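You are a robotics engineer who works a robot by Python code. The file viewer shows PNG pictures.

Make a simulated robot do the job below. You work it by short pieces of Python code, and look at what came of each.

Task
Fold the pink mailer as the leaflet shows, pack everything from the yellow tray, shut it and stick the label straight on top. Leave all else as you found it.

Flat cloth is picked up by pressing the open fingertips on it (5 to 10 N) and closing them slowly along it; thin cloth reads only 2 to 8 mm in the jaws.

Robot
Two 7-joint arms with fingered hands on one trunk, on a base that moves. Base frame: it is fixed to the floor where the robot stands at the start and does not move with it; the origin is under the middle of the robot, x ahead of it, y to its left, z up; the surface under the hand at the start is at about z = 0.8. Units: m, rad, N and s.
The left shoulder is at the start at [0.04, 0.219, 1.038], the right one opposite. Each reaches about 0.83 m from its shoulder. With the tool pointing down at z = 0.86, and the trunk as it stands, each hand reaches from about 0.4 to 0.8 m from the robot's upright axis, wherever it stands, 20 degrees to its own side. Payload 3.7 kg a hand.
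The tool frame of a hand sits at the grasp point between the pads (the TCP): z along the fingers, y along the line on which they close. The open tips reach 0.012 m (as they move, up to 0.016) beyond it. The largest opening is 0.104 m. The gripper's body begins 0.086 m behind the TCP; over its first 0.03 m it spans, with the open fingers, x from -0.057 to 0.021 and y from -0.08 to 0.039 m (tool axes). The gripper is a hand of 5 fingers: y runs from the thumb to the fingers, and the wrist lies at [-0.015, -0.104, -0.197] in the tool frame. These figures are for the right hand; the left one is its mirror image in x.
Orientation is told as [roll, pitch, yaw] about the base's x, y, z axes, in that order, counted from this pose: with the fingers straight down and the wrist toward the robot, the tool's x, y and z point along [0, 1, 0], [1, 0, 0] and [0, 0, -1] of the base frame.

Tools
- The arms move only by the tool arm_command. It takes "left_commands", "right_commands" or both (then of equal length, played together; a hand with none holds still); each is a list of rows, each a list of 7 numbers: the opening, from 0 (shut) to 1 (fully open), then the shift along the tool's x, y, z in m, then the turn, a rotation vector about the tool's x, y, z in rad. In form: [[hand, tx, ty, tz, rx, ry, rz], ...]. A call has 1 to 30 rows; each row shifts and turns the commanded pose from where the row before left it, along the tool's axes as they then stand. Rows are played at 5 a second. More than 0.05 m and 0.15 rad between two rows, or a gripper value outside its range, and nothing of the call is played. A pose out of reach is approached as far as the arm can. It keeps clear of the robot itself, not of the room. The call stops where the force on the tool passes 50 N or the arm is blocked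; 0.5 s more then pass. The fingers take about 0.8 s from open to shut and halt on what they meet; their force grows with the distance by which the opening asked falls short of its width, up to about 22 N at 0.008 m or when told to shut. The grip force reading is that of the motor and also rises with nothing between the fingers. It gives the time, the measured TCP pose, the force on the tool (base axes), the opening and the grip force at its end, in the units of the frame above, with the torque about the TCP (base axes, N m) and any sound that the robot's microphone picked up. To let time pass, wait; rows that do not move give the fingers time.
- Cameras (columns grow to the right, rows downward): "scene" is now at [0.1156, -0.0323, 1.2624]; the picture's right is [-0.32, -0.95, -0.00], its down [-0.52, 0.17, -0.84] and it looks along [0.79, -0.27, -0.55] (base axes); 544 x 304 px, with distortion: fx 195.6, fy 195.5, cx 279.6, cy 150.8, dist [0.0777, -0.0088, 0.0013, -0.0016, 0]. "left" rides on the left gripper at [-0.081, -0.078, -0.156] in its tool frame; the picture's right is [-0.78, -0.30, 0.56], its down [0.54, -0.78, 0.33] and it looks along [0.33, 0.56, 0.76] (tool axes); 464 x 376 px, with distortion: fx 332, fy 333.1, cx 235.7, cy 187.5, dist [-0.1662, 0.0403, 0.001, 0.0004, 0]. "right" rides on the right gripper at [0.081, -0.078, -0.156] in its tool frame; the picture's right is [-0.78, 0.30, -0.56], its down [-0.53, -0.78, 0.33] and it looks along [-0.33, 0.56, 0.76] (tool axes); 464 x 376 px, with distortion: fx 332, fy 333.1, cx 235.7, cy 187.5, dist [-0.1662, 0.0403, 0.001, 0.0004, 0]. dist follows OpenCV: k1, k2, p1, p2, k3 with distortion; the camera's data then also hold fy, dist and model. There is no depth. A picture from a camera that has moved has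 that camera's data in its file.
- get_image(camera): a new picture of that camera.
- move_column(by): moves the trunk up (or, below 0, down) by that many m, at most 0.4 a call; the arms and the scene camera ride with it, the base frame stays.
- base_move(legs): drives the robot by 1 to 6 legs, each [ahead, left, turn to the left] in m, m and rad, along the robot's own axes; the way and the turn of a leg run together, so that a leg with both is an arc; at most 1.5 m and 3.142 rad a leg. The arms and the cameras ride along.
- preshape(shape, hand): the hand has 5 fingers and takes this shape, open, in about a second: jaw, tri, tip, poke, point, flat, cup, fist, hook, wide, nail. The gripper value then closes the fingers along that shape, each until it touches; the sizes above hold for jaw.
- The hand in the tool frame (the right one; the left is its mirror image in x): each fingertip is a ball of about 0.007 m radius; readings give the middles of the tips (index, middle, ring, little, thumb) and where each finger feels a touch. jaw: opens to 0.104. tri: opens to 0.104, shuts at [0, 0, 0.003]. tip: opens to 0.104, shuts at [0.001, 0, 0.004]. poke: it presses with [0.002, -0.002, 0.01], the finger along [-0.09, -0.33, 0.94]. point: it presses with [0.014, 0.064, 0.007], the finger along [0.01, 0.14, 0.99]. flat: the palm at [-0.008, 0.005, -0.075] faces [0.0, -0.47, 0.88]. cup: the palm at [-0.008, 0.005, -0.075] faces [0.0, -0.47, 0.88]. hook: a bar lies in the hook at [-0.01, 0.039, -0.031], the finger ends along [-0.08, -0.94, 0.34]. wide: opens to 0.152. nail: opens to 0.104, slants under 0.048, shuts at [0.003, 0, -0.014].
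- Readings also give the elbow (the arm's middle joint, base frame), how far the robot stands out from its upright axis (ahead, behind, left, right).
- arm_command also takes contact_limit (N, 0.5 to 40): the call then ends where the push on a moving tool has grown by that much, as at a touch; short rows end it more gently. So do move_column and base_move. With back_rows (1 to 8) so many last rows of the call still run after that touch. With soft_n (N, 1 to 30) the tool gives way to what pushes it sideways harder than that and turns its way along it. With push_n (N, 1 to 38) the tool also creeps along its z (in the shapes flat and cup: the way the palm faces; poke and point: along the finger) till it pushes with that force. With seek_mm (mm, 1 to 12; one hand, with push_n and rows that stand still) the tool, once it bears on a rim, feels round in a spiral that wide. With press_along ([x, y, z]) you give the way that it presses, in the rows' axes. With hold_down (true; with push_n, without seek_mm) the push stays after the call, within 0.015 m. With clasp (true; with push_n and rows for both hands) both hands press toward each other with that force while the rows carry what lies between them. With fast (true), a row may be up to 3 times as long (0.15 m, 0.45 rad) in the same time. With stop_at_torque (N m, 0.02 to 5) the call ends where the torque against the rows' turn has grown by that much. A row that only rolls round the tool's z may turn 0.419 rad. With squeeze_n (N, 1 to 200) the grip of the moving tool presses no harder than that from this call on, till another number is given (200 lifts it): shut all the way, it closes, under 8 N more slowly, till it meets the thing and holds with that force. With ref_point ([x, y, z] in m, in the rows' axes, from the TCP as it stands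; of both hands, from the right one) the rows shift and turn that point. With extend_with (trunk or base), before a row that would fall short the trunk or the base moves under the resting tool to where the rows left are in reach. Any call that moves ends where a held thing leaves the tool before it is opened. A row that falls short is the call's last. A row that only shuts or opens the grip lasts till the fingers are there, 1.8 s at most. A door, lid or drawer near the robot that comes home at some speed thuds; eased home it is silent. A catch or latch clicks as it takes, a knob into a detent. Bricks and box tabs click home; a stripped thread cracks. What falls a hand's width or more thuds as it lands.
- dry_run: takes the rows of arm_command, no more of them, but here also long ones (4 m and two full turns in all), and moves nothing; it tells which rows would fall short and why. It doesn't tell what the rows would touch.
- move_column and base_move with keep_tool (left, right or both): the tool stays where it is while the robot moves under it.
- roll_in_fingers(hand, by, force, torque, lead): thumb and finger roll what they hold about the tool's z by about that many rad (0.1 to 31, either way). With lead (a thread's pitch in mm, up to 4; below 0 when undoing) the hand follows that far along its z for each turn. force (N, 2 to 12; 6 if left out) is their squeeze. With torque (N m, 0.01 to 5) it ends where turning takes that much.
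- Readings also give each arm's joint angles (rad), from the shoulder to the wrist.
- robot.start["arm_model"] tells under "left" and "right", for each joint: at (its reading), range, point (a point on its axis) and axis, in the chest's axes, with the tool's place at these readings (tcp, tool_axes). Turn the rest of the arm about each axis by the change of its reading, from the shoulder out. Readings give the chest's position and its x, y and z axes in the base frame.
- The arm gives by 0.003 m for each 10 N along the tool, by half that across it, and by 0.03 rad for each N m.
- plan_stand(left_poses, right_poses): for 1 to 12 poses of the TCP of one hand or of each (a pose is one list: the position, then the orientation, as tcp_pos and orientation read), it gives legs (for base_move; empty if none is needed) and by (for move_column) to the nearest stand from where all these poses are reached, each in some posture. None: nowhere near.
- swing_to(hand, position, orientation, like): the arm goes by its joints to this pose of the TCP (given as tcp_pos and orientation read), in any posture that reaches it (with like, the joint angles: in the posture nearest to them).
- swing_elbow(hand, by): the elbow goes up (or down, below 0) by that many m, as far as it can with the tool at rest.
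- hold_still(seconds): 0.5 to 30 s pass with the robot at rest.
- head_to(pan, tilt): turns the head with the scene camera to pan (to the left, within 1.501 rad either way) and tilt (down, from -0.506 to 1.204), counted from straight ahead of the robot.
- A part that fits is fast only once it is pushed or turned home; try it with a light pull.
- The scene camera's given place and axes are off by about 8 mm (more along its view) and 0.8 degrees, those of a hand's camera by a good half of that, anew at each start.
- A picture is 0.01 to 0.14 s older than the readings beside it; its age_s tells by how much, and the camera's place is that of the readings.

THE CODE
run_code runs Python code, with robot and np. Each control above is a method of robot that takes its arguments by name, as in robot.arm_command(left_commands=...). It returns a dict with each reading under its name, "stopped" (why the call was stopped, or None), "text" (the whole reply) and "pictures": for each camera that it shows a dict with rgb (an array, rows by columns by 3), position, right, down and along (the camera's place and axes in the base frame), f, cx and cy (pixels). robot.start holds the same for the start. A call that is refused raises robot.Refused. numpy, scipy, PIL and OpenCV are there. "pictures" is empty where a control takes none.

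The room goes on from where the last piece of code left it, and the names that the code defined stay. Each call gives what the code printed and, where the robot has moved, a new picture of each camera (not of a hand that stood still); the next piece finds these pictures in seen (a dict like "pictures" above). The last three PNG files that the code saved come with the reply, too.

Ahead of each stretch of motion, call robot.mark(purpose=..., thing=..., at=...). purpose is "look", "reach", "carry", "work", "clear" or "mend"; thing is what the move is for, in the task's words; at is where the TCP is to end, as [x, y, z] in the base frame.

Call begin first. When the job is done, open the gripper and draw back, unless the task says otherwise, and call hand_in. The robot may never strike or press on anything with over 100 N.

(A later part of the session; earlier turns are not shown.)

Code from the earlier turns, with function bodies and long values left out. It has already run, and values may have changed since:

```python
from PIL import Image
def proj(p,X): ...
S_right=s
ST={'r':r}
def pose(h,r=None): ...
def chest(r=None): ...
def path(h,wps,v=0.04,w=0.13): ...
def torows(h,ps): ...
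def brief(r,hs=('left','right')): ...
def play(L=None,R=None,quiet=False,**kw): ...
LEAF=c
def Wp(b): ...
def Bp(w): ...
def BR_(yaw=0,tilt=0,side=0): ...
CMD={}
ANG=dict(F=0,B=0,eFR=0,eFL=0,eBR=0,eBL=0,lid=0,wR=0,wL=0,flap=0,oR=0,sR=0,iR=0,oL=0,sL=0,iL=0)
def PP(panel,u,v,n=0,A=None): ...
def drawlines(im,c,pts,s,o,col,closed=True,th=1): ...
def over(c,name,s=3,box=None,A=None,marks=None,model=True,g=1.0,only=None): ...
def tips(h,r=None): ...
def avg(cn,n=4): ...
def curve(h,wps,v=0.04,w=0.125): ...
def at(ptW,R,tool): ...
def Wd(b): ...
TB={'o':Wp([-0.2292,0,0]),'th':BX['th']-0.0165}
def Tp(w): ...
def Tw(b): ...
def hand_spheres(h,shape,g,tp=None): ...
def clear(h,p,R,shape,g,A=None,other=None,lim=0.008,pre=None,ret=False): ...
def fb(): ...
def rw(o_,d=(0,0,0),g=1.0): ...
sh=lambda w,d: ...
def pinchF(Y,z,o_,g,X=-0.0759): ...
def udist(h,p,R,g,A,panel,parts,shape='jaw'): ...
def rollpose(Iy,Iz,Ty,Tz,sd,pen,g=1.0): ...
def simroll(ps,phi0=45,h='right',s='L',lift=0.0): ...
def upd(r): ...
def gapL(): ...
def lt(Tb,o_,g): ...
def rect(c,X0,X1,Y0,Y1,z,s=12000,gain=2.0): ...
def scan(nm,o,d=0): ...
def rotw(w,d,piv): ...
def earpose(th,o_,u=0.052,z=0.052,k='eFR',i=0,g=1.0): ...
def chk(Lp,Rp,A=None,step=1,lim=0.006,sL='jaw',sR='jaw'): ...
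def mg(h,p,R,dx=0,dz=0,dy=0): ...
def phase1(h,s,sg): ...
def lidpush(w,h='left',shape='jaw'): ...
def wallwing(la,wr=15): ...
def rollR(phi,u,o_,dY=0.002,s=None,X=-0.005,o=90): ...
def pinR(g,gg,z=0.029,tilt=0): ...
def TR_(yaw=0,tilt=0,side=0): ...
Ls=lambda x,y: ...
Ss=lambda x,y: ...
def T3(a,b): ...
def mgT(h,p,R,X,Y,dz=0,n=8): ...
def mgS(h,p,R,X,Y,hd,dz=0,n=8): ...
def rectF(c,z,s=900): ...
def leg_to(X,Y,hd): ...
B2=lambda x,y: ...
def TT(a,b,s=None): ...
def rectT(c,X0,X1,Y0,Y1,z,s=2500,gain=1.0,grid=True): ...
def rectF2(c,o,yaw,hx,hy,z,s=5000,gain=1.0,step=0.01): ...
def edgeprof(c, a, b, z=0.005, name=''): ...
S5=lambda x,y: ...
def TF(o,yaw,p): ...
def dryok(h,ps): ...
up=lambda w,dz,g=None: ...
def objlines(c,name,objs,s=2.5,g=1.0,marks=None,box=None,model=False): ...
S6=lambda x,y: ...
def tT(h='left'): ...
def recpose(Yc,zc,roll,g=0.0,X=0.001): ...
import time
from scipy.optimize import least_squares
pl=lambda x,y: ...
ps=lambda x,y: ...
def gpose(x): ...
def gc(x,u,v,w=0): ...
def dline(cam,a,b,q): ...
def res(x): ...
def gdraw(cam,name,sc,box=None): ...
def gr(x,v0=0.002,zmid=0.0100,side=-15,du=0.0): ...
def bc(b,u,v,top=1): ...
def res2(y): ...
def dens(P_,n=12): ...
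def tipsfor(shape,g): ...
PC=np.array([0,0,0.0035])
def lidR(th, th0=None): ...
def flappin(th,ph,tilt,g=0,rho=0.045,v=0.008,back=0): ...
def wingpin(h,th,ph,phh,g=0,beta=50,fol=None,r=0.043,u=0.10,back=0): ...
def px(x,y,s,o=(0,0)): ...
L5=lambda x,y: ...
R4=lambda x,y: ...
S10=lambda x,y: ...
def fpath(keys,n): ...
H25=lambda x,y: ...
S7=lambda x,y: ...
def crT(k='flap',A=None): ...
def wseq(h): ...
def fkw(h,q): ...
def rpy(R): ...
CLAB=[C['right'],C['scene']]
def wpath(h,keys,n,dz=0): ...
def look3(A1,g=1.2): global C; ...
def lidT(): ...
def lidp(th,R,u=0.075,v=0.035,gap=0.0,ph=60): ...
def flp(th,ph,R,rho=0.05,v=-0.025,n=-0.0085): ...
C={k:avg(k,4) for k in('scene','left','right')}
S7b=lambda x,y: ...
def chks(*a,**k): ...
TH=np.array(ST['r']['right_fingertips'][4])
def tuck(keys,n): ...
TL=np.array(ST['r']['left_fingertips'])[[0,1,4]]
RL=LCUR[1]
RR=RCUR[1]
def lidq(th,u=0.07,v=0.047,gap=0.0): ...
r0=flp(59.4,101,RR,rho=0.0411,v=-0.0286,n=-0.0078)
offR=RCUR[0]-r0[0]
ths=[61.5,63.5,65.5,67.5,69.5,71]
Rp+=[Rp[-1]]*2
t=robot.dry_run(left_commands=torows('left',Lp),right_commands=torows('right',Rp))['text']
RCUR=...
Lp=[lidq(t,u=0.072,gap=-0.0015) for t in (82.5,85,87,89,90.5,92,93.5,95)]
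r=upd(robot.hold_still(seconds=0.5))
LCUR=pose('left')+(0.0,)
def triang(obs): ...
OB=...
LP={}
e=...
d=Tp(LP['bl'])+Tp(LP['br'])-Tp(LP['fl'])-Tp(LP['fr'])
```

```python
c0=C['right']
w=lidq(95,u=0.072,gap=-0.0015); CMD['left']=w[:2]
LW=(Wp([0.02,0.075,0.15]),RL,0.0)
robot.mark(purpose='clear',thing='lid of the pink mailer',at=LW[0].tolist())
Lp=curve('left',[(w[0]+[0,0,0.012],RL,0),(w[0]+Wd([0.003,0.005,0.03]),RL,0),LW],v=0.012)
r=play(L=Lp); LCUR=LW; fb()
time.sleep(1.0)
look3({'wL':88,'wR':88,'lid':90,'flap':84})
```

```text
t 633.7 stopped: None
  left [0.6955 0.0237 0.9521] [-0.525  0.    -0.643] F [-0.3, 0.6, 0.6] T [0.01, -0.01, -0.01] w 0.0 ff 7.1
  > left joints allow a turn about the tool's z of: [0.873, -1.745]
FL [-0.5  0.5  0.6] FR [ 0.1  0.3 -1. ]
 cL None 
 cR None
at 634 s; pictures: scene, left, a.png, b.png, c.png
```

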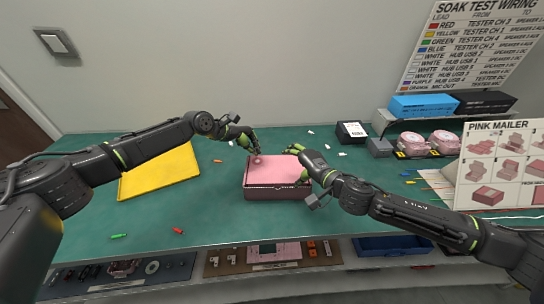

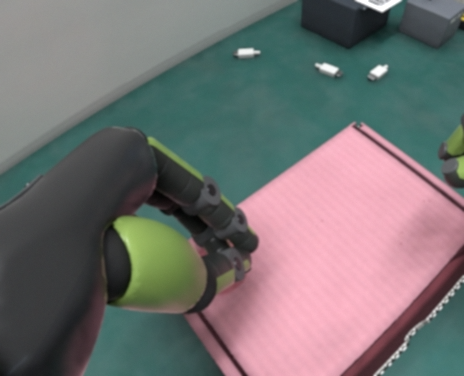

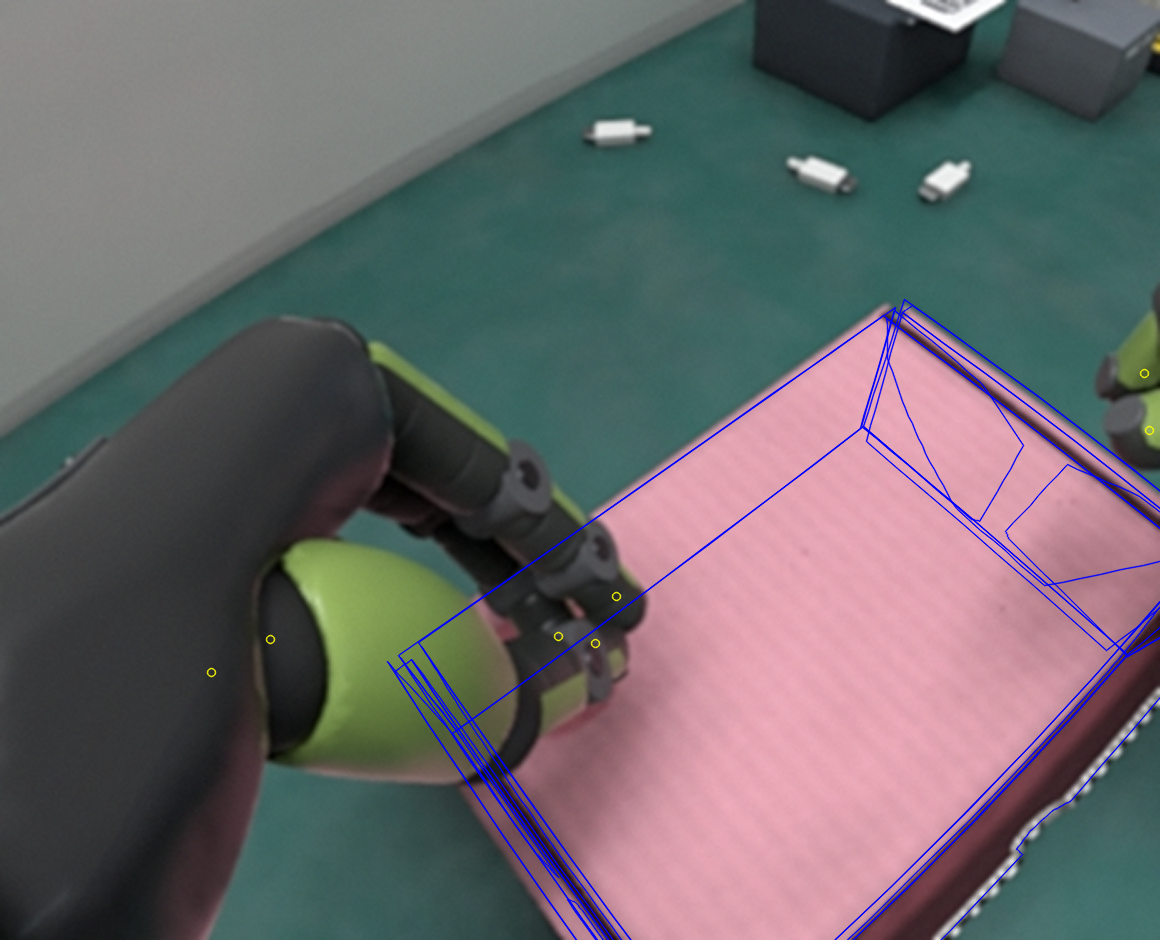

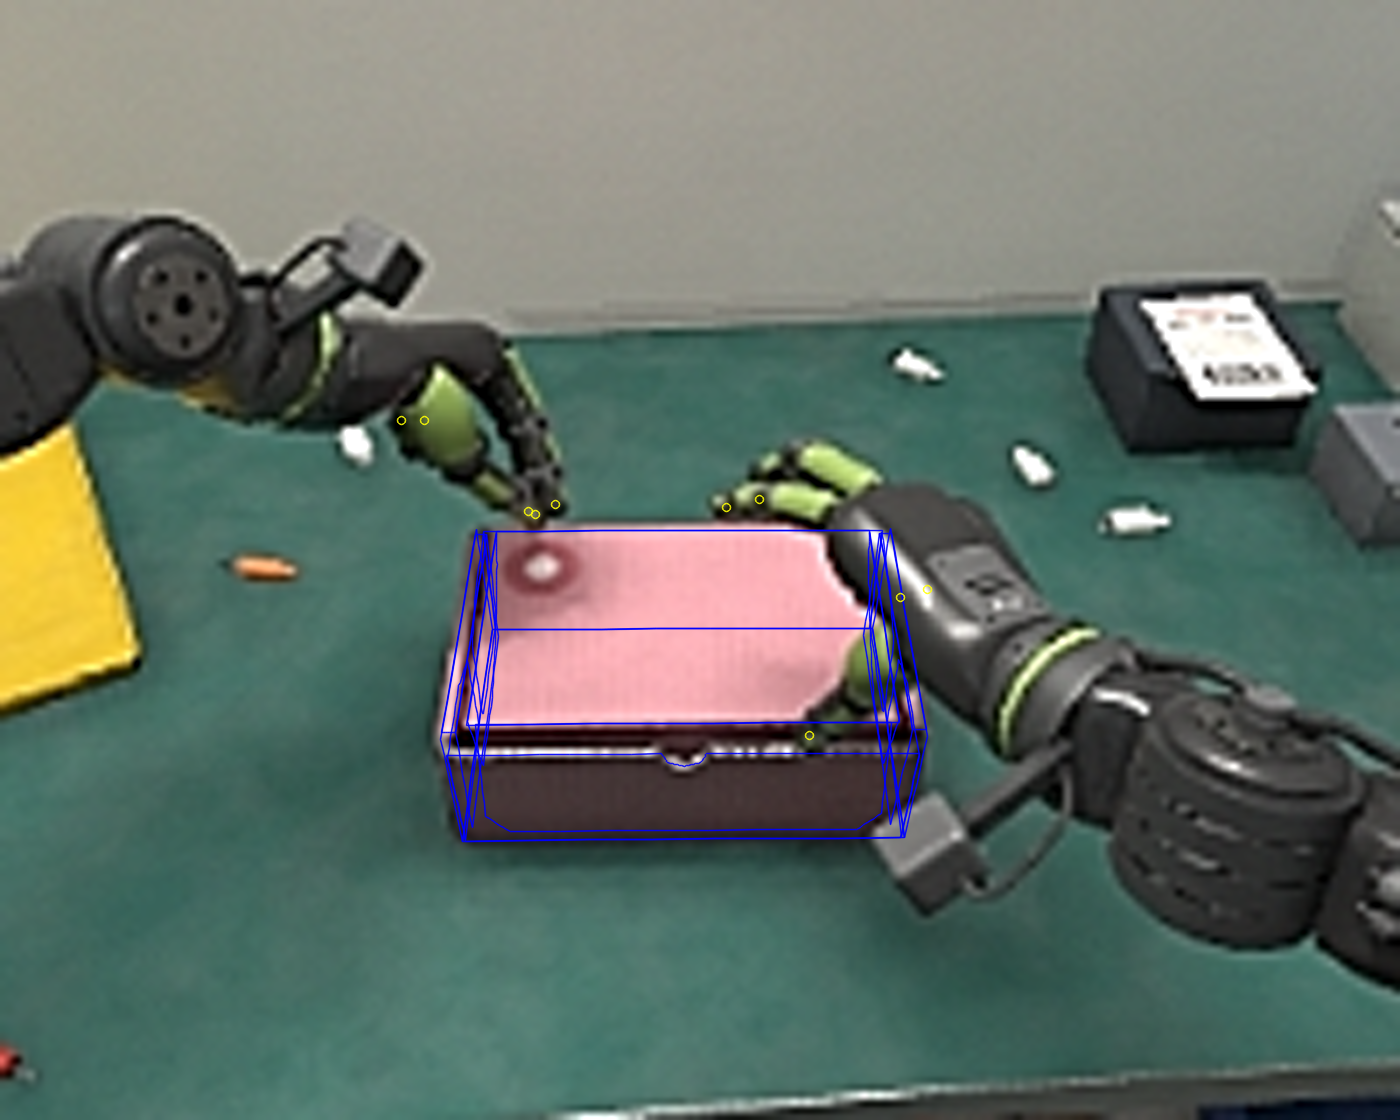

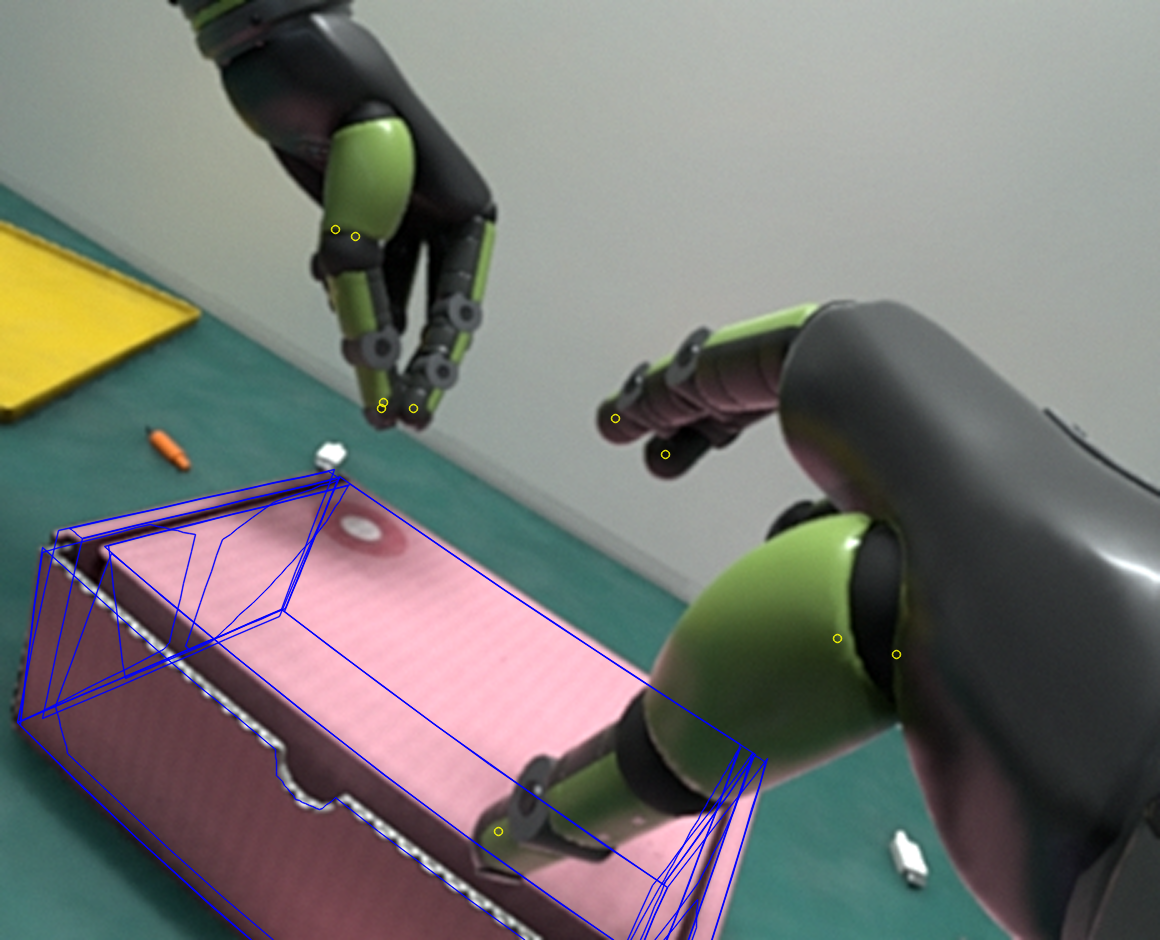

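```python
cands=[]
def scan(n,o,d=0):
    if isinstance(o,dict) and 'rgb' in o and 'position' in o: cands.append((n,o))
    elif d<2 and isinstance(o,dict):
        for k,v in list(o.items())[:60]: scan(n+'.'+str(k),v,d+1)
    elif d<2 and isinstance(o,(list,tuple)) and len(o)<60:
        for k,v in enumerate(o): scan(n+'[%d]'%k,v,d+1)
for n,o in list(globals().items()):
    if not n.startswith('__') and n not in('cands',): scan(n,o)
scan('start',robot.start)
X=Tw([0.08,-0.72,0.08]); res_=[]
for n,c_ in cands:
    try:
        d=X-np.array(c_['position']); 
        if d@np.array(c_['along'])<=0.05: continue
        q=proj(c_,X)[0]; h_,w_=c_['rgb'].shape[:2]
        if 0<q[0]<w_ and 0<q[1]<h_: res_.append((c_['f']/np.linalg.norm(d),n,q.round()))
    except Exception as e: pass
res_.sort(key=lambda t:-t[0]); print(res_[:10])
import os; print([f for f in os.listdir('.') if f.endswith('png')][:60])
```

```text
[(np.float64(754.6300084422193), 'LEAF', array([ 70., 219.])), (np.float64(754.6300084422193), 'found[11][1]', array([ 70., 219.])), (np.float64(754.6300084422193), 'F2[7][1]', array([ 70., 219.])), (np.float64(244.14471462735747), 'S_right', array([309., 164.])), (np.float64(244.14471462735747), 'views[3][1]', array([309., 164.])), (np.float64(236.34276004234817), 'P.scene', array([491., 178.])), (np.float64(236.34276004234817), 'views[2][1]', array([491., 178.])), (np.float64(236.34276004234817), 'start.pictures.scene', array([491., 178.])), (np.float64(208.30140714518544), 'V1.scene', array([526., 182.])), (np.float64(195.83613327878393), 'seen.scene', array([519., 189.]))]
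['r.png', 'a.png', 'c.png', 's.png', 'l.png', 'b.png']
at 634 s; pictures: none, as the robot has not moved
```

```python
over(LEAF,'a.png',3,model=False); over(S_right,'b.png',8,(250,110,400,230),model=False)
```

```text
at 634 s; pictures: a.png, b.png
```

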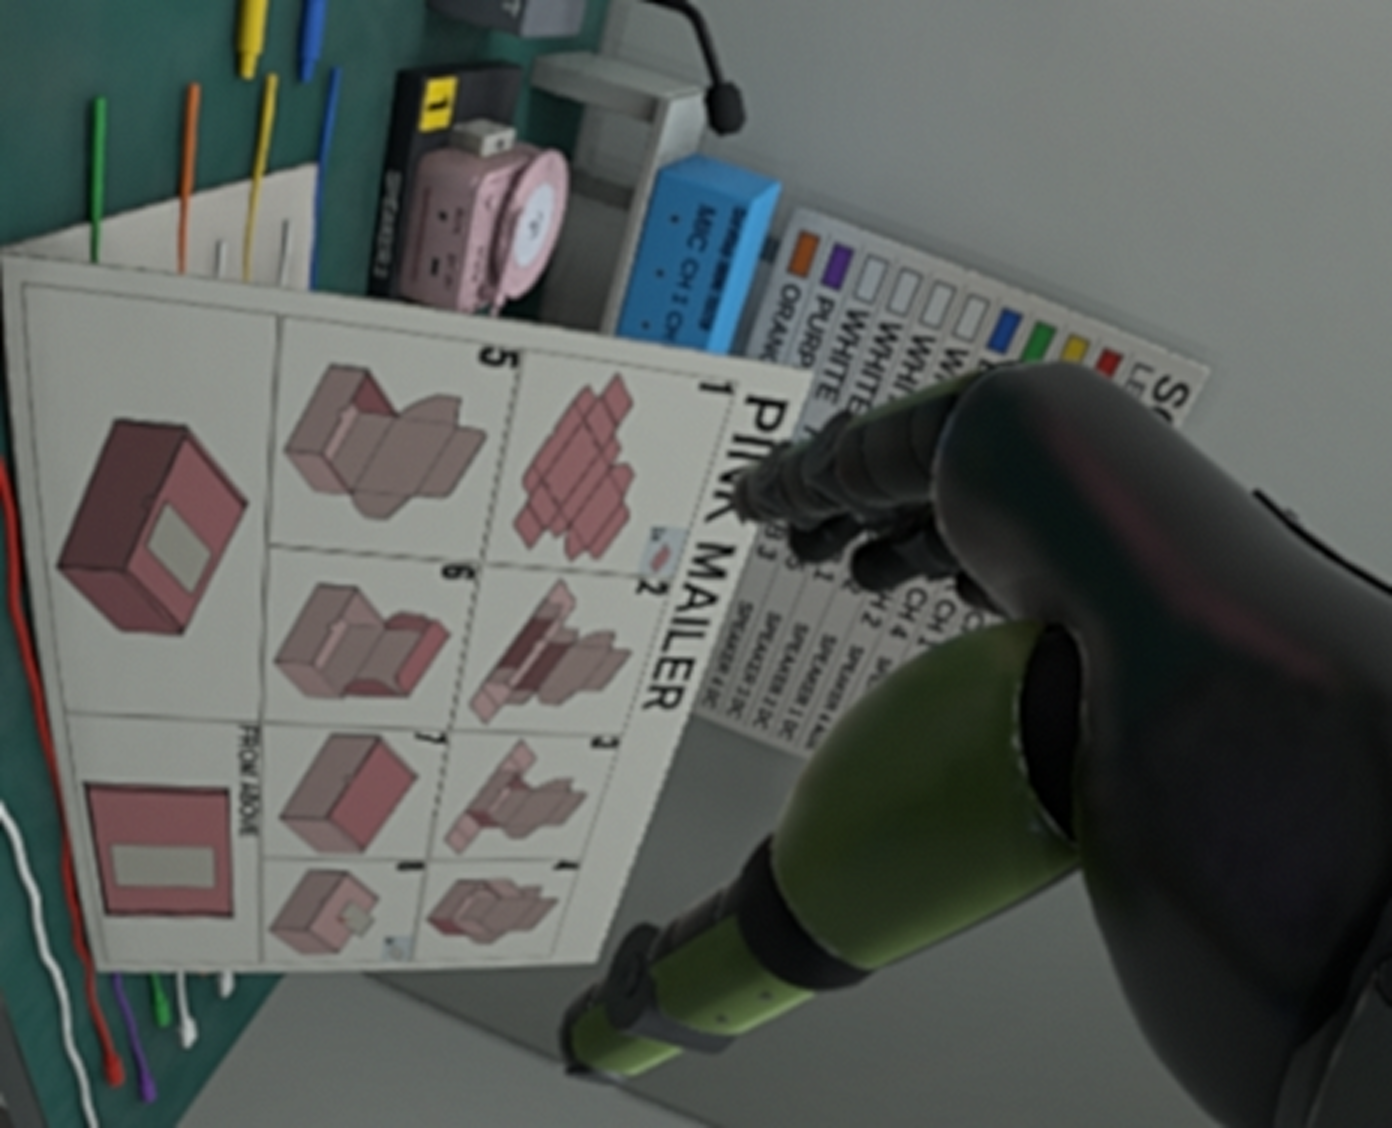

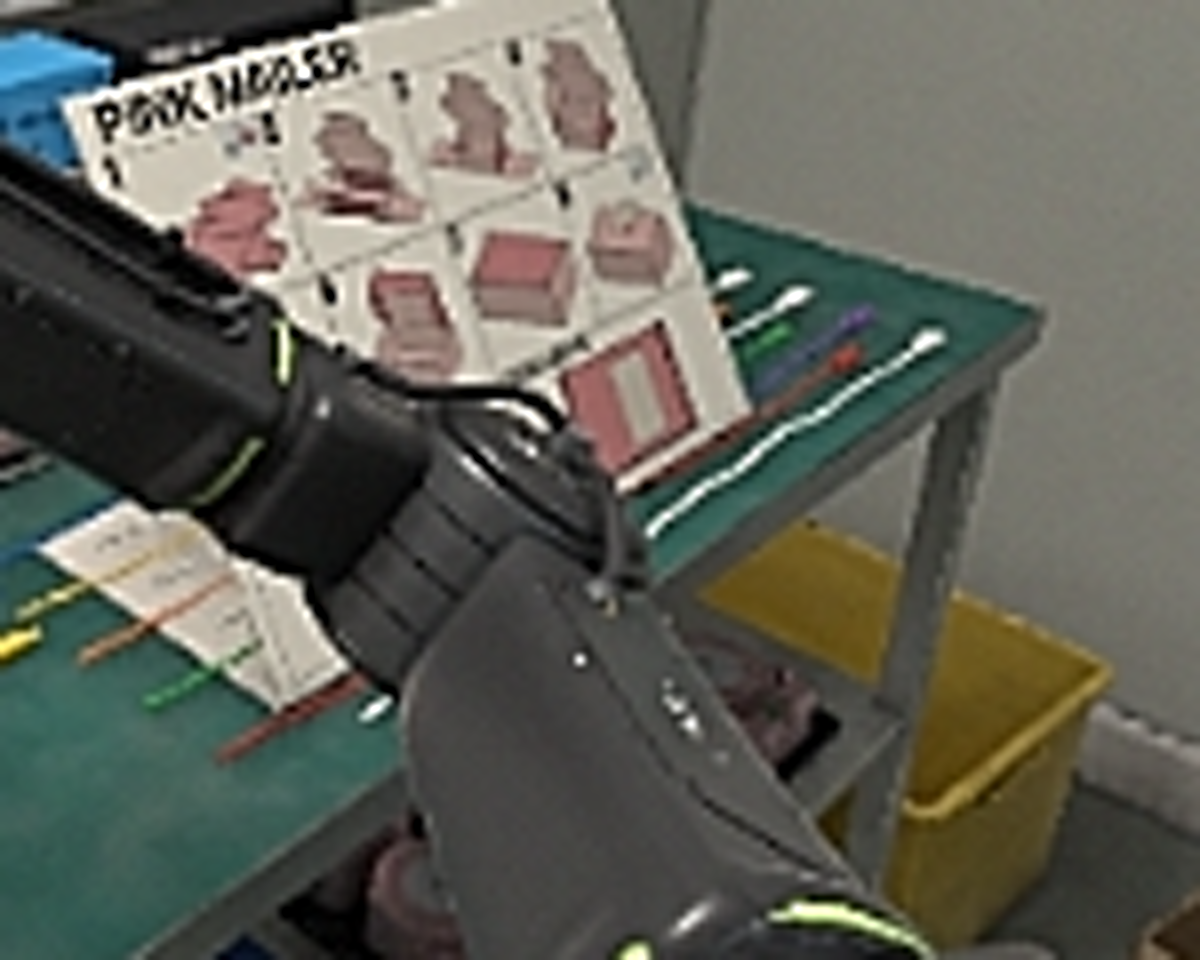

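```python
ANG.update(lid=90.2,flap=84,wL=88,wR=88)
ch=chest(); print(ch[0],ST['r']['trunk travel left (down, up)'])
RK=TR_(0,60,0); PK=at(Tw([0.414,-0.372,0.0735]),RK,PC)
RPl=BR_(0,66,0); PPl_=at(Wp([-0.041,-0.021,0.107]),RPl,PC)
keyR=[('app',(PK+Wd([-0.05,0,0.005]),RK)),('pick',(PK,RK)),('lift',(PK+[0,0,0.06],TR_(0,72,0))),('mid',(Tw([0.25,-0.2,0.16]),TR_(0,70,0))),('above',(PPl_+[0,0,0.04],RPl)),('place',(PPl_,RPl)),('out',(PPl_+Wd([-0.06,0,0.01]),RPl))]
keyL=[('wait',LW),('pin',(Wp([0.048,-0.021,0.098]),RL)),('front',(Wp([-0.04,-0.021,0.098]),RL))]
for X,Y,hd in ((-0.386,0.064,-4.6),(-0.33,-0.03,-4.6),(-0.32,-0.06,0),(-0.32,-0.02,-12),(-0.34,-0.08,5)):
    for dz in (-0.08,-0.16):
        print(X,Y,hd,dz,'R',' '.join(mgS('right',w[0],w[1],X,Y,hd,dz) for _,w in keyR),'| L',' '.join(mgS('left',w[0],w[1],X,Y,hd,dz) for _,w in keyL))
```

```text
[0.0814 0.1419 1.1945] [-0.432, 0.039]
-0.386 0.064 -4.6 -0.08 R 0.57  --   --  0.83 0.62 0.71 0.51 | L 0.92 0.63 0.84
-0.386 0.064 -4.6 -0.16 R 0.84  --   --  0.71 0.50 0.55 0.35 | L 0.80 0.62 0.81
-0.33 -0.03 -4.6 -0.08 R 0.86 0.88 0.85 0.60 0.38 0.45 0.32 | L 0.96 1.00 0.67
-0.33 -0.03 -4.6 -0.16 R 1.08 0.92 0.79 0.47 0.24 0.31 0.08 | L 0.80 0.89 0.66
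-0.32 -0.06 0 -0.08 R 0.97 0.88 0.82 0.51 0.27 0.33 0.18 | L 0.95 0.96 0.69
-0.32 -0.06 0 -0.16 R 0.92 1.11 1.02 0.38 0.11 0.19 0.04 | L 0.78 0.88 0.68
-0.32 -0.02 -12 -0.08 R 0.77 0.73 0.72 0.66 0.46 0.47 0.43 | L 0.78 0.89 0.51
-0.32 -0.02 -12 -0.16 R 0.93 0.75 0.72 0.53 0.30 0.39 0.16 | L 0.81 0.88 0.50
-0.34 -0.08 5 -0.08 R 1.07 0.83 0.81 0.53 0.24 0.30 0.13 | L 0.89 0.80 0.87
-0.34 -0.08 5 -0.16 R 0.91 1.16 0.94 0.40 0.11 0.18 0.06 | L 0.74 0.79 0.86
at 634 s; pictures: none, as the robot has not moved
```

```python
for X,Y,hd in ((-0.32,-0.04,-4.6),(-0.32,-0.08,-4.6),(-0.31,-0.06,0),(-0.32,-0.10,0),(-0.31,-0.03,0),(-0.33,-0.12,-4.6)):
    for dz in (0.0,):
        print(X,Y,hd,dz,'R',' '.join(mgS('right',w[0],w[1],X,Y,hd,dz) for _,w in keyR),'| L',' '.join(mgS('left',w[0],w[1],X,Y,hd,dz) for _,w in keyL))
print(Bp(pose('right')[0]),Bp(tips('right')).round(3),Tp(np.array(ST['r']['right_elbow'])),Tp(np.array(ST['r']['left_elbow'])))
```

```text
-0.32 -0.04 -4.6 0.0 R 0.56 0.54 0.69 0.76 0.47 0.49 0.37 | L 0.95 1.03 0.70
-0.32 -0.08 -4.6 0.0 R 0.79 0.72 0.70 0.78 0.38 0.37 0.34 | L 0.98 1.10 0.69
-0.31 -0.06 0 0.0 R 0.56 0.52 0.87 0.68 0.37 0.41 0.27 | L 1.00 0.97 0.73
-0.32 -0.1 0 0.0 R 0.74 0.76 0.73 0.74 0.36 0.37 0.27 | L 1.09 1.03 0.77
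-0.31 -0.03 0 0.0 R 0.62 0.62 0.88 0.66 0.40 0.45 0.28 | L 0.98 0.90 0.74
-0.33 -0.12 -4.6 0.0 R 0.68 0.60 0.57 0.81 0.25 0.23 0.25 | L 0.99 1.16 0.75
[-0.0728 -0.0438  0.1662] [[-0.037 -0.02   0.2  ]
 [-0.028 -0.035  0.197]
 [-0.092 -0.092  0.197]
 [-0.091 -0.104  0.2  ]
 [-0.111 -0.056  0.129]] [-0.1938 -0.3876  0.2604] [-0.0468  0.4119  0.3421]
at 634 s; pictures: none, as the robot has not moved
```

```python
robot.mark(purpose='reach',thing='label',at=PK.tolist())
r=upd(robot.base_move(legs=[leg_to(-0.32,-0.07,-4.6)],keep_tool='left')); brief(r); CMD['left']=CMD['right']=None
x_,y_,h_=r['robot x, y, heading']; print(Tp([x_,y_,0.8]),np.degrees(h_-TB['th']),Bp(pose('right')[0]),Bp(pose('left')[0]))
LCUR=pose('left')+(0.0,); RCUR=pose('right')+(0.9,)
KA=(PK+Tw([-0.055,0,0])-Tw([0,0,0])+[0,0,0.003],RK,0.3)
Rp=curve('right',[(Tw([0.27,-0.27,0.15]),TR_(8,50,7),0.55),(Tw([0.325,-0.35,0.10]),TR_(1,58,1),0.35),KA],v=0.035)
chk(None,Rp,lim=0.012,sL='tri',sR='tri')
ok=dryok('right',Rp+[(PK,RK,0.3)])
def obst(ps,sh_='tri'):
    B_={'block':([0.434,-0.43,0],[0.545,-0.312,0.073]),'mic':([0.33,-0.52,0],[0.41,-0.426,0.06]),'neck':([0.375,-0.52,0.05],[0.395,-0.455,0.18]),'plugA':([0.34,-0.315,0],[0.385,-0.27,0.012]),'plugB':([0.41,-0.27,0],[0.455,-0.22,0.012]),'leads':([0.0,-0.6,0],[0.3,-0.44,0.012]),'table':([0,-1,-0.03],[0.6,1,0])}; out={}
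    for p,R,g in ps:
        S,rr,nm=hand_spheres('right',sh_,g); X=Tp(p+S@R.T)
        for k,(lo,hi) in B_.items():
            d=np.linalg.norm(np.maximum(np.maximum(np.array(lo)-X,X-np.array(hi)),0),axis=1)-rr; i=d.argmin()
            if k not in out or d[i]<out[k][0]: out[k]=(round(float(d[i]),3),str(nm[i]))
    return out
print(ok,obst(Rp+[(PK,RK,0.3)]))
```

```text
t 637.2 stopped: None
  left [0.695  0.0221 0.9507] [-0.525 -0.001 -0.65 ] F [0.1, 0.7, -0.2] T [-0.01, 0.02, -0.01] w 0.0 ff 7.0
  right [ 0.6042 -0.2061  0.9675] [ 0.269 -0.699  0.052] F [0.1, 0.4, 0.9] T [0.0, 0.0, -0.05] w 0.0941 ff 0.1
[-0.3226 -0.071  -0.0019] -4.626247985943561 [ 0.0029 -0.1717  0.1656] [0.0204 0.0732 0.1488]
True {'block': (0.015, 'index3'), 'mic': (0.033, 'little2'), 'neck': (0.029, 'little1'), 'plugA': (0.065, 'thumb3'), 'plugB': (0.103, 'thumb3'), 'leads': (0.035, 'motor'), 'table': (0.03, 'motor')}
at 637 s; pictures: scene, right
```

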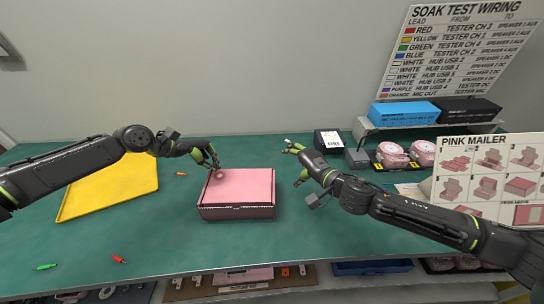

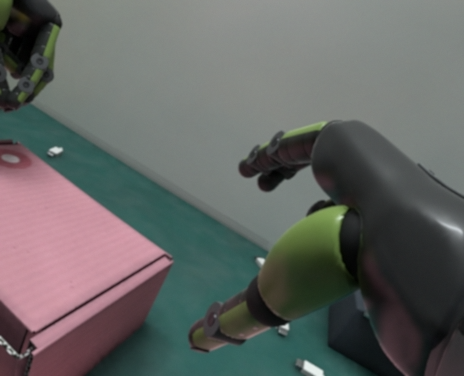

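```python
r=play(R=Rp); RCUR=KA
LABC=lambda:[Tw([x,y_,0.0735]) for x,y_ in((0.515,-0.3345),(0.515,-0.4095),(0.402,-0.4095),(0.402,-0.3345))]
def labdraw(c_,name,P_,sc=2.5,box=None,g=1.0,model=False):
    im=over(c_,None,sc,box,model=model,g=g,marks=list(tips('right'))+list(tips('left'))); o=np.zeros(2) if box is None else np.array(box[:2],float)
    drawlines(im,c_,np.array(P_),sc,o,(255,0,0)); Image.fromarray(im).save(name)
cr=avg('right',3); cs=avg('scene',3); CLAB+= [cr,cs]
labdraw(cr,'a.png',LABC()); labdraw(cs,'b.png',LABC(),9,(270,110,400,230))
print(Tp(tips('right')).round(4),Tp(np.array(r['right_elbow'])))
```

```text
t 639.5 stopped: None
  right [ 0.6978 -0.4538  0.8812] [ 0.006 -1.044 -0.241] F [-0.3, -0.2, -0.4] T [-0.02, -0.01, 0.0] w 0.0323 ff 0.0
  > right joints allow a turn about the tool's z of: [5.061, -2.094]
[[ 0.3694 -0.3626  0.0975]
 [ 0.3704 -0.3804  0.0969]
 [ 0.3029 -0.3972  0.1013]
 [ 0.2962 -0.4067  0.1043]
 [ 0.3469 -0.3709  0.0606]] [-0.1409 -0.4585  0.1701]
at 639 s; pictures: scene, right, a.png, b.png
```

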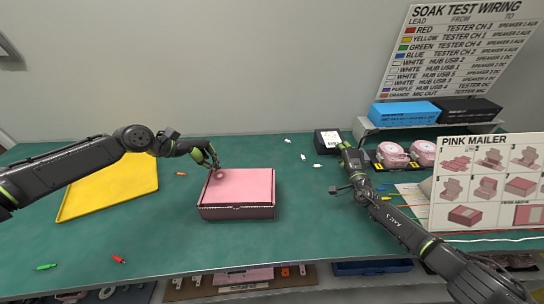

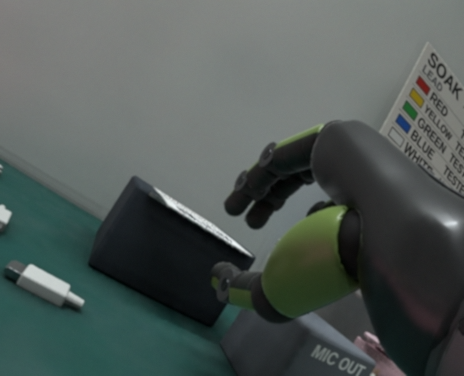

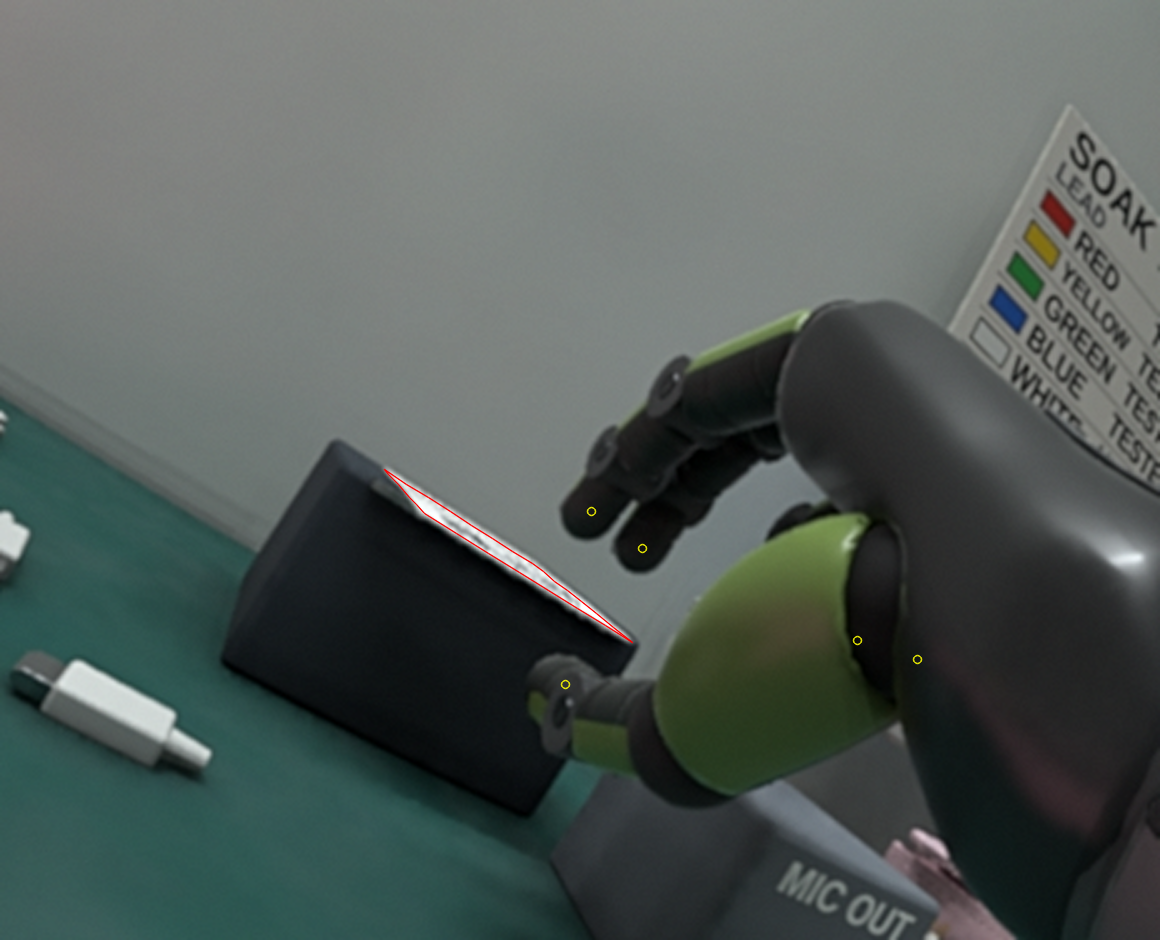

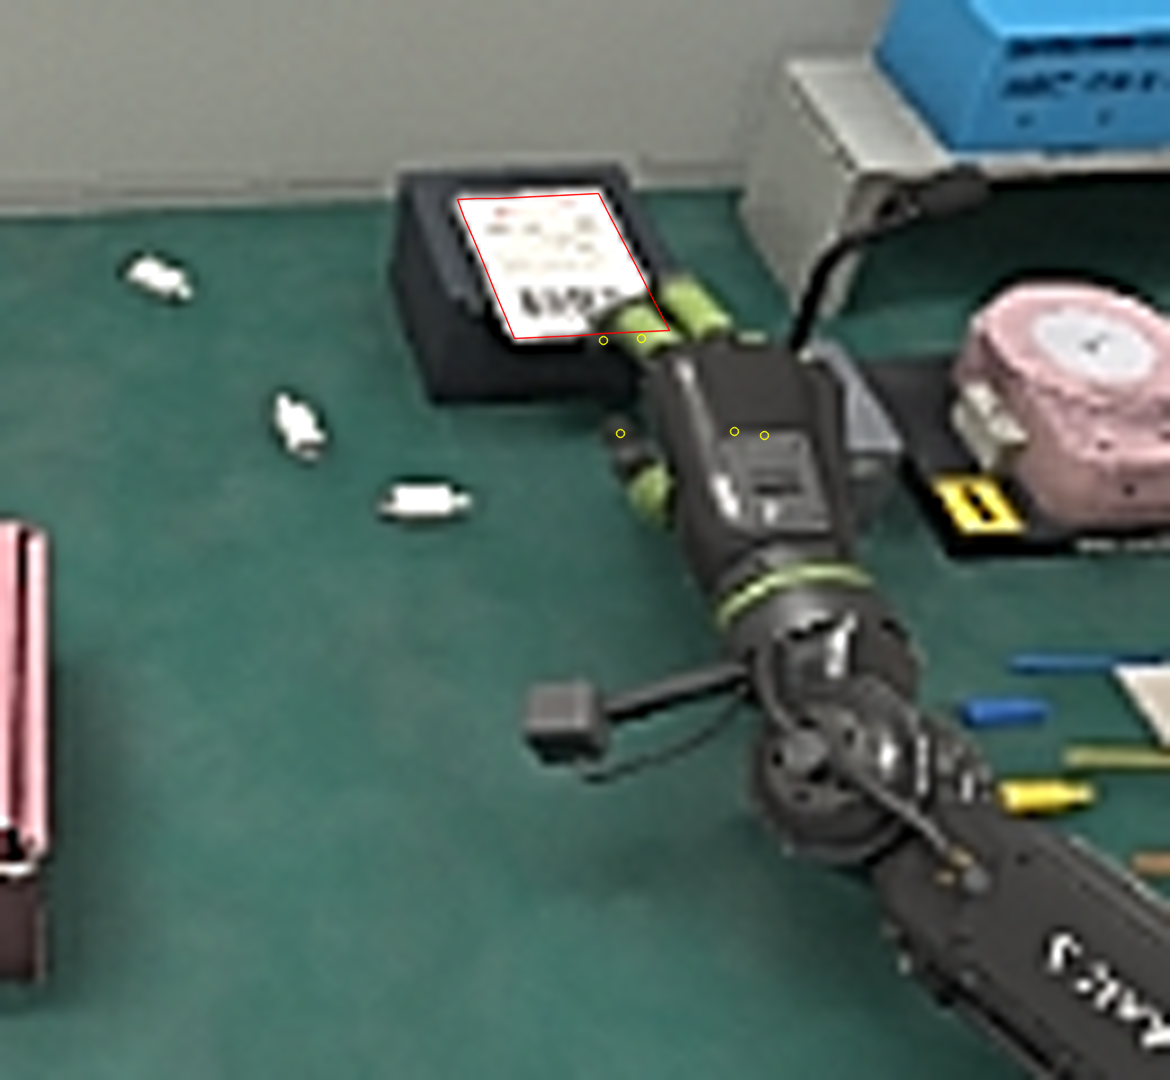

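```python
RK=TR_(0,63,0); PK=at(Tw([0.4165,-0.372,0.0727]),RK,PC)
CMD['right']=RCUR[:2]
Rp=path('right',[(PK,RK,0.24,0.015)]); print(obst(Rp))
if dryok('right',Rp):
    r=play(R=Rp); RCUR=Rp[-1]; CMD['right']=RCUR[:2]
    print(Tp(tips('right')).round(4),Tp(pose('right')[0]+RK@PC).round(4))
    if not r.get('right_touch'):
        RCUR=(PK,RK,0.0)
        r=play(R=[(PK,RK,0.1),RCUR],squeeze_n=7)
        print(Tp(tips('right')).round(4),r['right_fingertips'])
    cr=avg('right',3); cs=avg('scene',3)
    labdraw(cr,'a.png',LABC(),g=1.3); labdraw(cs,'b.png',LABC(),9,(270,110,400,230))
```

```text
{'block': (0.012, 'middle3'), 'mic': (0.03, 'little2'), 'neck': (0.029, 'little1'), 'plugA': (0.064, 'thumb1'), 'plugB': (0.103, 'thumb3'), 'leads': (0.025, 'motor'), 'table': (0.017, 'motor')}
t 640.8 stopped: None
  right [ 0.7542 -0.4677  0.8774] [-0.004 -1.095 -0.227] F [0.0, -0.5, 0.1] T [0.0, 0.02, -0.01] w 0.0272 ff 0.1
  > right joints allow a turn about the tool's z of: [3.84, -0.349]
[[ 0.4263 -0.363   0.091 ]
 [ 0.426  -0.3805  0.0915]
 [ 0.3605 -0.3965  0.094 ]
 [ 0.3541 -0.4077  0.0957]
 [ 0.4055 -0.372   0.0564]] [ 0.4161 -0.3719  0.0739]
t 643.1 stopped: None
  right [ 0.7535 -0.4677  0.8771] [-0.003 -1.095 -0.231] F [0.5, -0.8, 3.0] T [-0.01, -0.09, -0.02] w 0.0007 ff 7.4
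  > left_mean force: [0.1, 0.05, -0.16]
  > right_mean force: [-0.15, -0.04, 0.71]
  > right_touch: [[0.0095, 0.0023, 0.0064], [-0.0084, 0.0027, 0.0069], -, -, [0.0005, -0.0031, -0.0048]]
  > right joints allow a turn about the tool's z of: [3.84, -0.349]
[[ 0.4192 -0.3641  0.0796]
 [ 0.4187 -0.3811  0.0792]
 [ 0.3564 -0.3966  0.0959]
 [ 0.3498 -0.4078  0.0975]
 [ 0.4101 -0.3724  0.0683]] [[0.0079, 0.0071, 0.0041], [-0.0091, 0.0065, 0.0039], [-0.0246, -0.0072, -0.0591], [-0.0358, -0.0088, -0.0658], [-0.0004, -0.0071, 0.0012]]
at 643 s; pictures: scene, right, a.png, b.png
```

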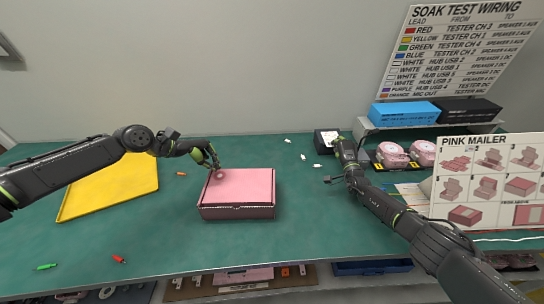

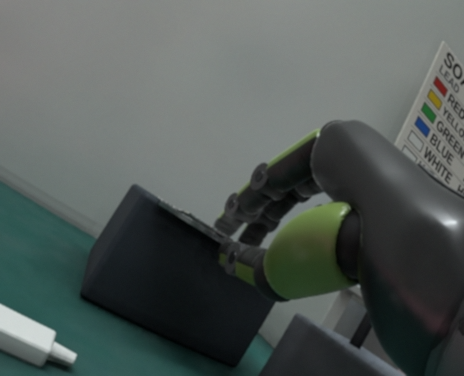

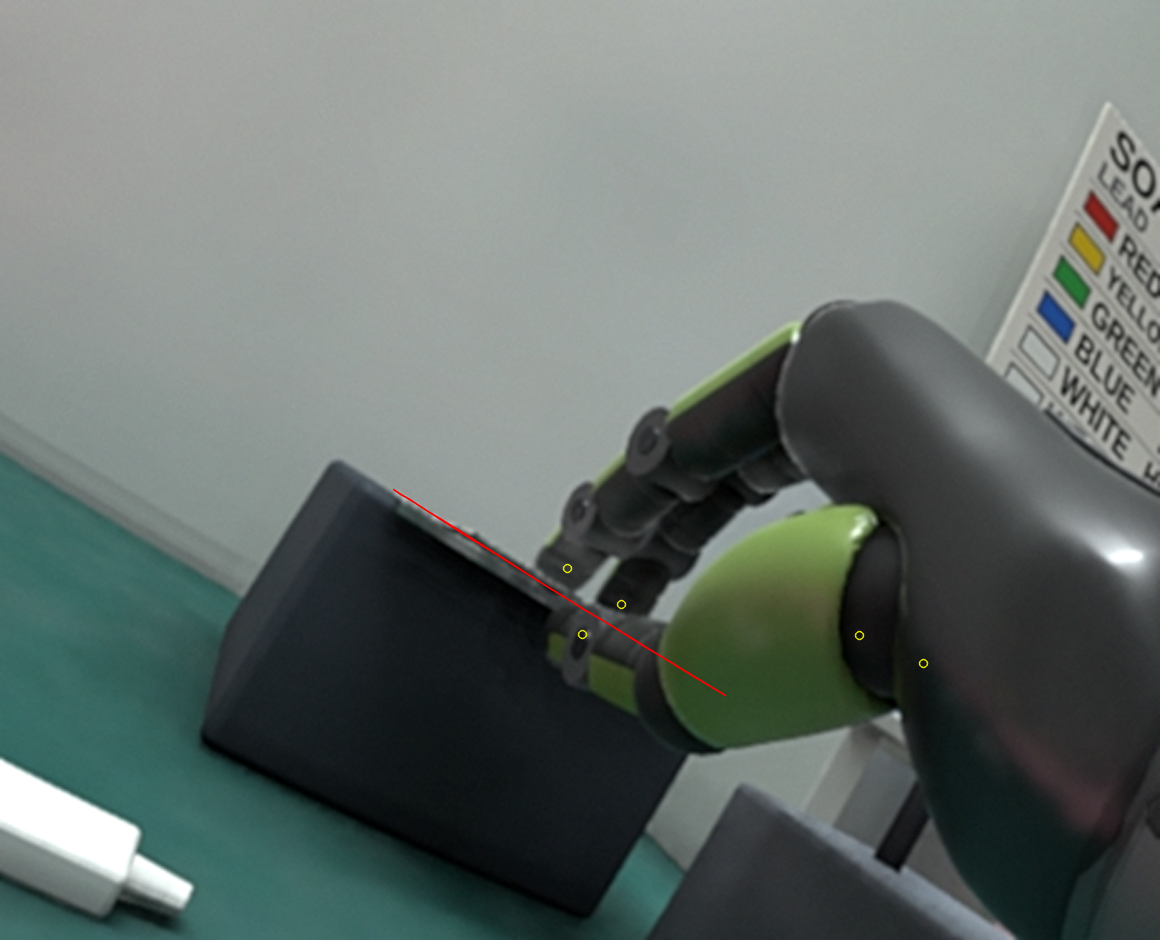

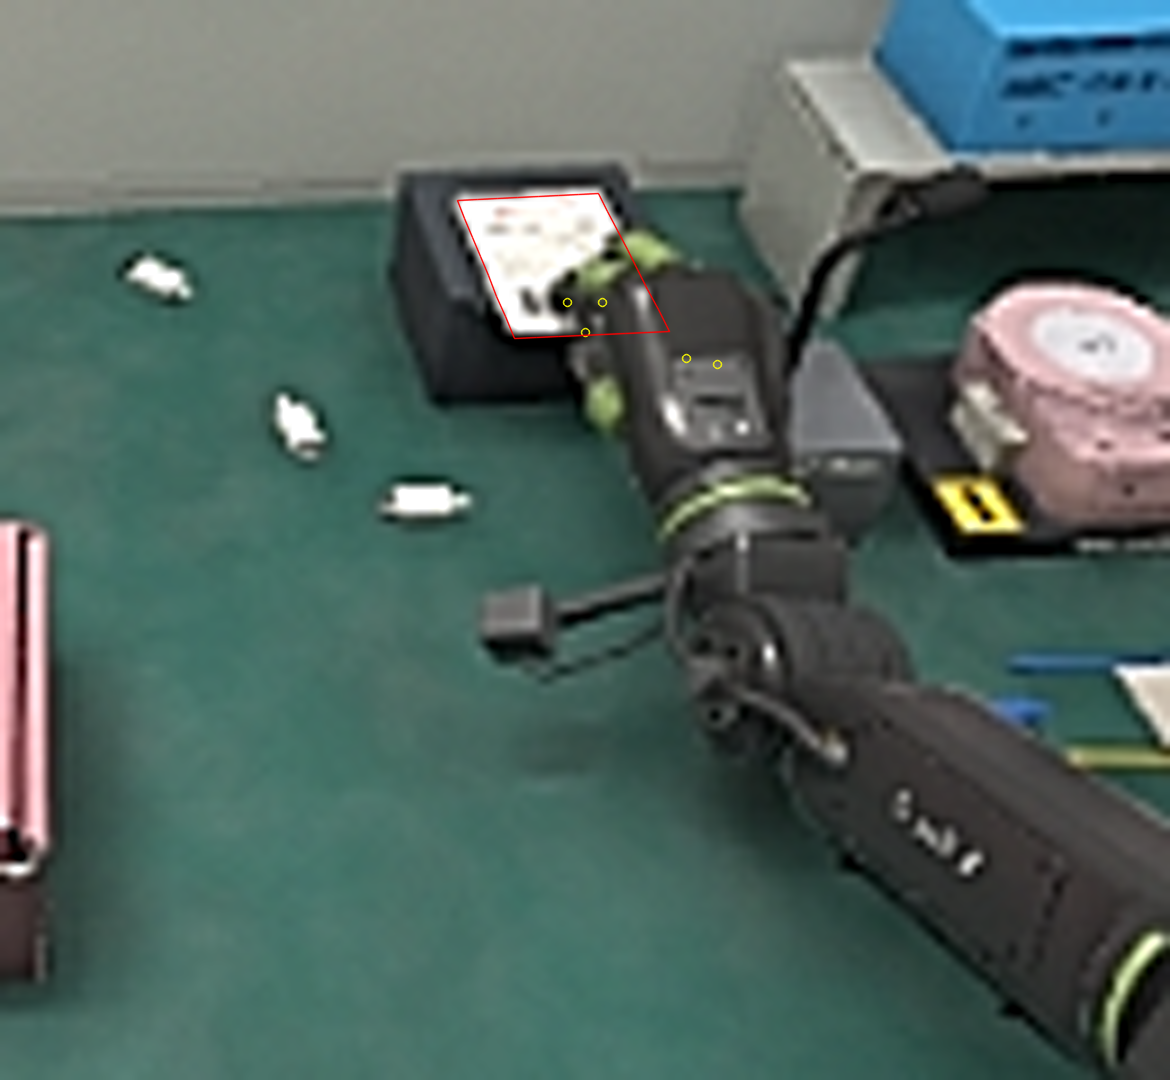

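```python
CMD['right']=RCUR[:2]
def lp(X,Y,z,t,yaw=0,g=0.0): R=TR_(yaw,t,0); return (at(Tw([X,Y,z]),R,PC),R,g)
robot.mark(purpose='carry',thing='label',at=PPl_.tolist())
Rp=path('right',[lp(0.4165,-0.372,0.085,66)+(0.004,),lp(0.416,-0.372,0.105,71)+(0.006,),lp(0.410,-0.372,0.135,76)+(0.01,)]); print(obst(Rp))
if dryok('right',Rp):
    r=play(R=Rp,contact_limit=7); RCUR=Rp[-1]
    print(Tp(tips('right')).round(4),r['right_fingertips'])
    cr=avg('right',3); cs=avg('scene',3); cl=avg('left',2)
    over(cr,'a.png',2.5,model=False,marks=list(tips('right'))); labdraw(cs,'b.png',LABC(),9,(270,90,400,210))
```

```text
{'block': (0.01, 'index3'), 'mic': (0.032, 'little2'), 'neck': (0.029, 'little1'), 'plugA': (0.07, 'thumb1'), 'plugB': (0.109, 'thumb3'), 'leads': (0.025, 'motor'), 'table': (0.017, 'motor')}
t 646.5 stopped: None
  right [ 0.7491 -0.4651  0.938 ] [ 0.005 -1.326 -0.236] F [0.5, 0.0, 0.0] T [-0.02, 0.0, 0.01] w 0.0 ff 6.8
  > right_touch: [[0.0076, -0.0004, 0.0032], [-0.0095, -0.0005, 0.0027], -, -, [0.0007, 0.0001, 0.0028]]
  > right joints allow a turn about the tool's z of: [5.236, -2.443]
[[ 0.4123 -0.3623  0.1402]
 [ 0.4115 -0.3797  0.1398]
 [ 0.3417 -0.3955  0.1469]
 [ 0.3381 -0.4082  0.1477]
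 [ 0.4076 -0.371   0.1295]] [[0.0082, 0.0052, 0.0038], [-0.0092, 0.0046, 0.0031], [-0.0248, -0.0054, -0.0664], [-0.0374, -0.0055, -0.0702], [-0.0005, -0.0063, 0.0018]]
at 647 s; pictures: scene, right, a.png, b.png
```

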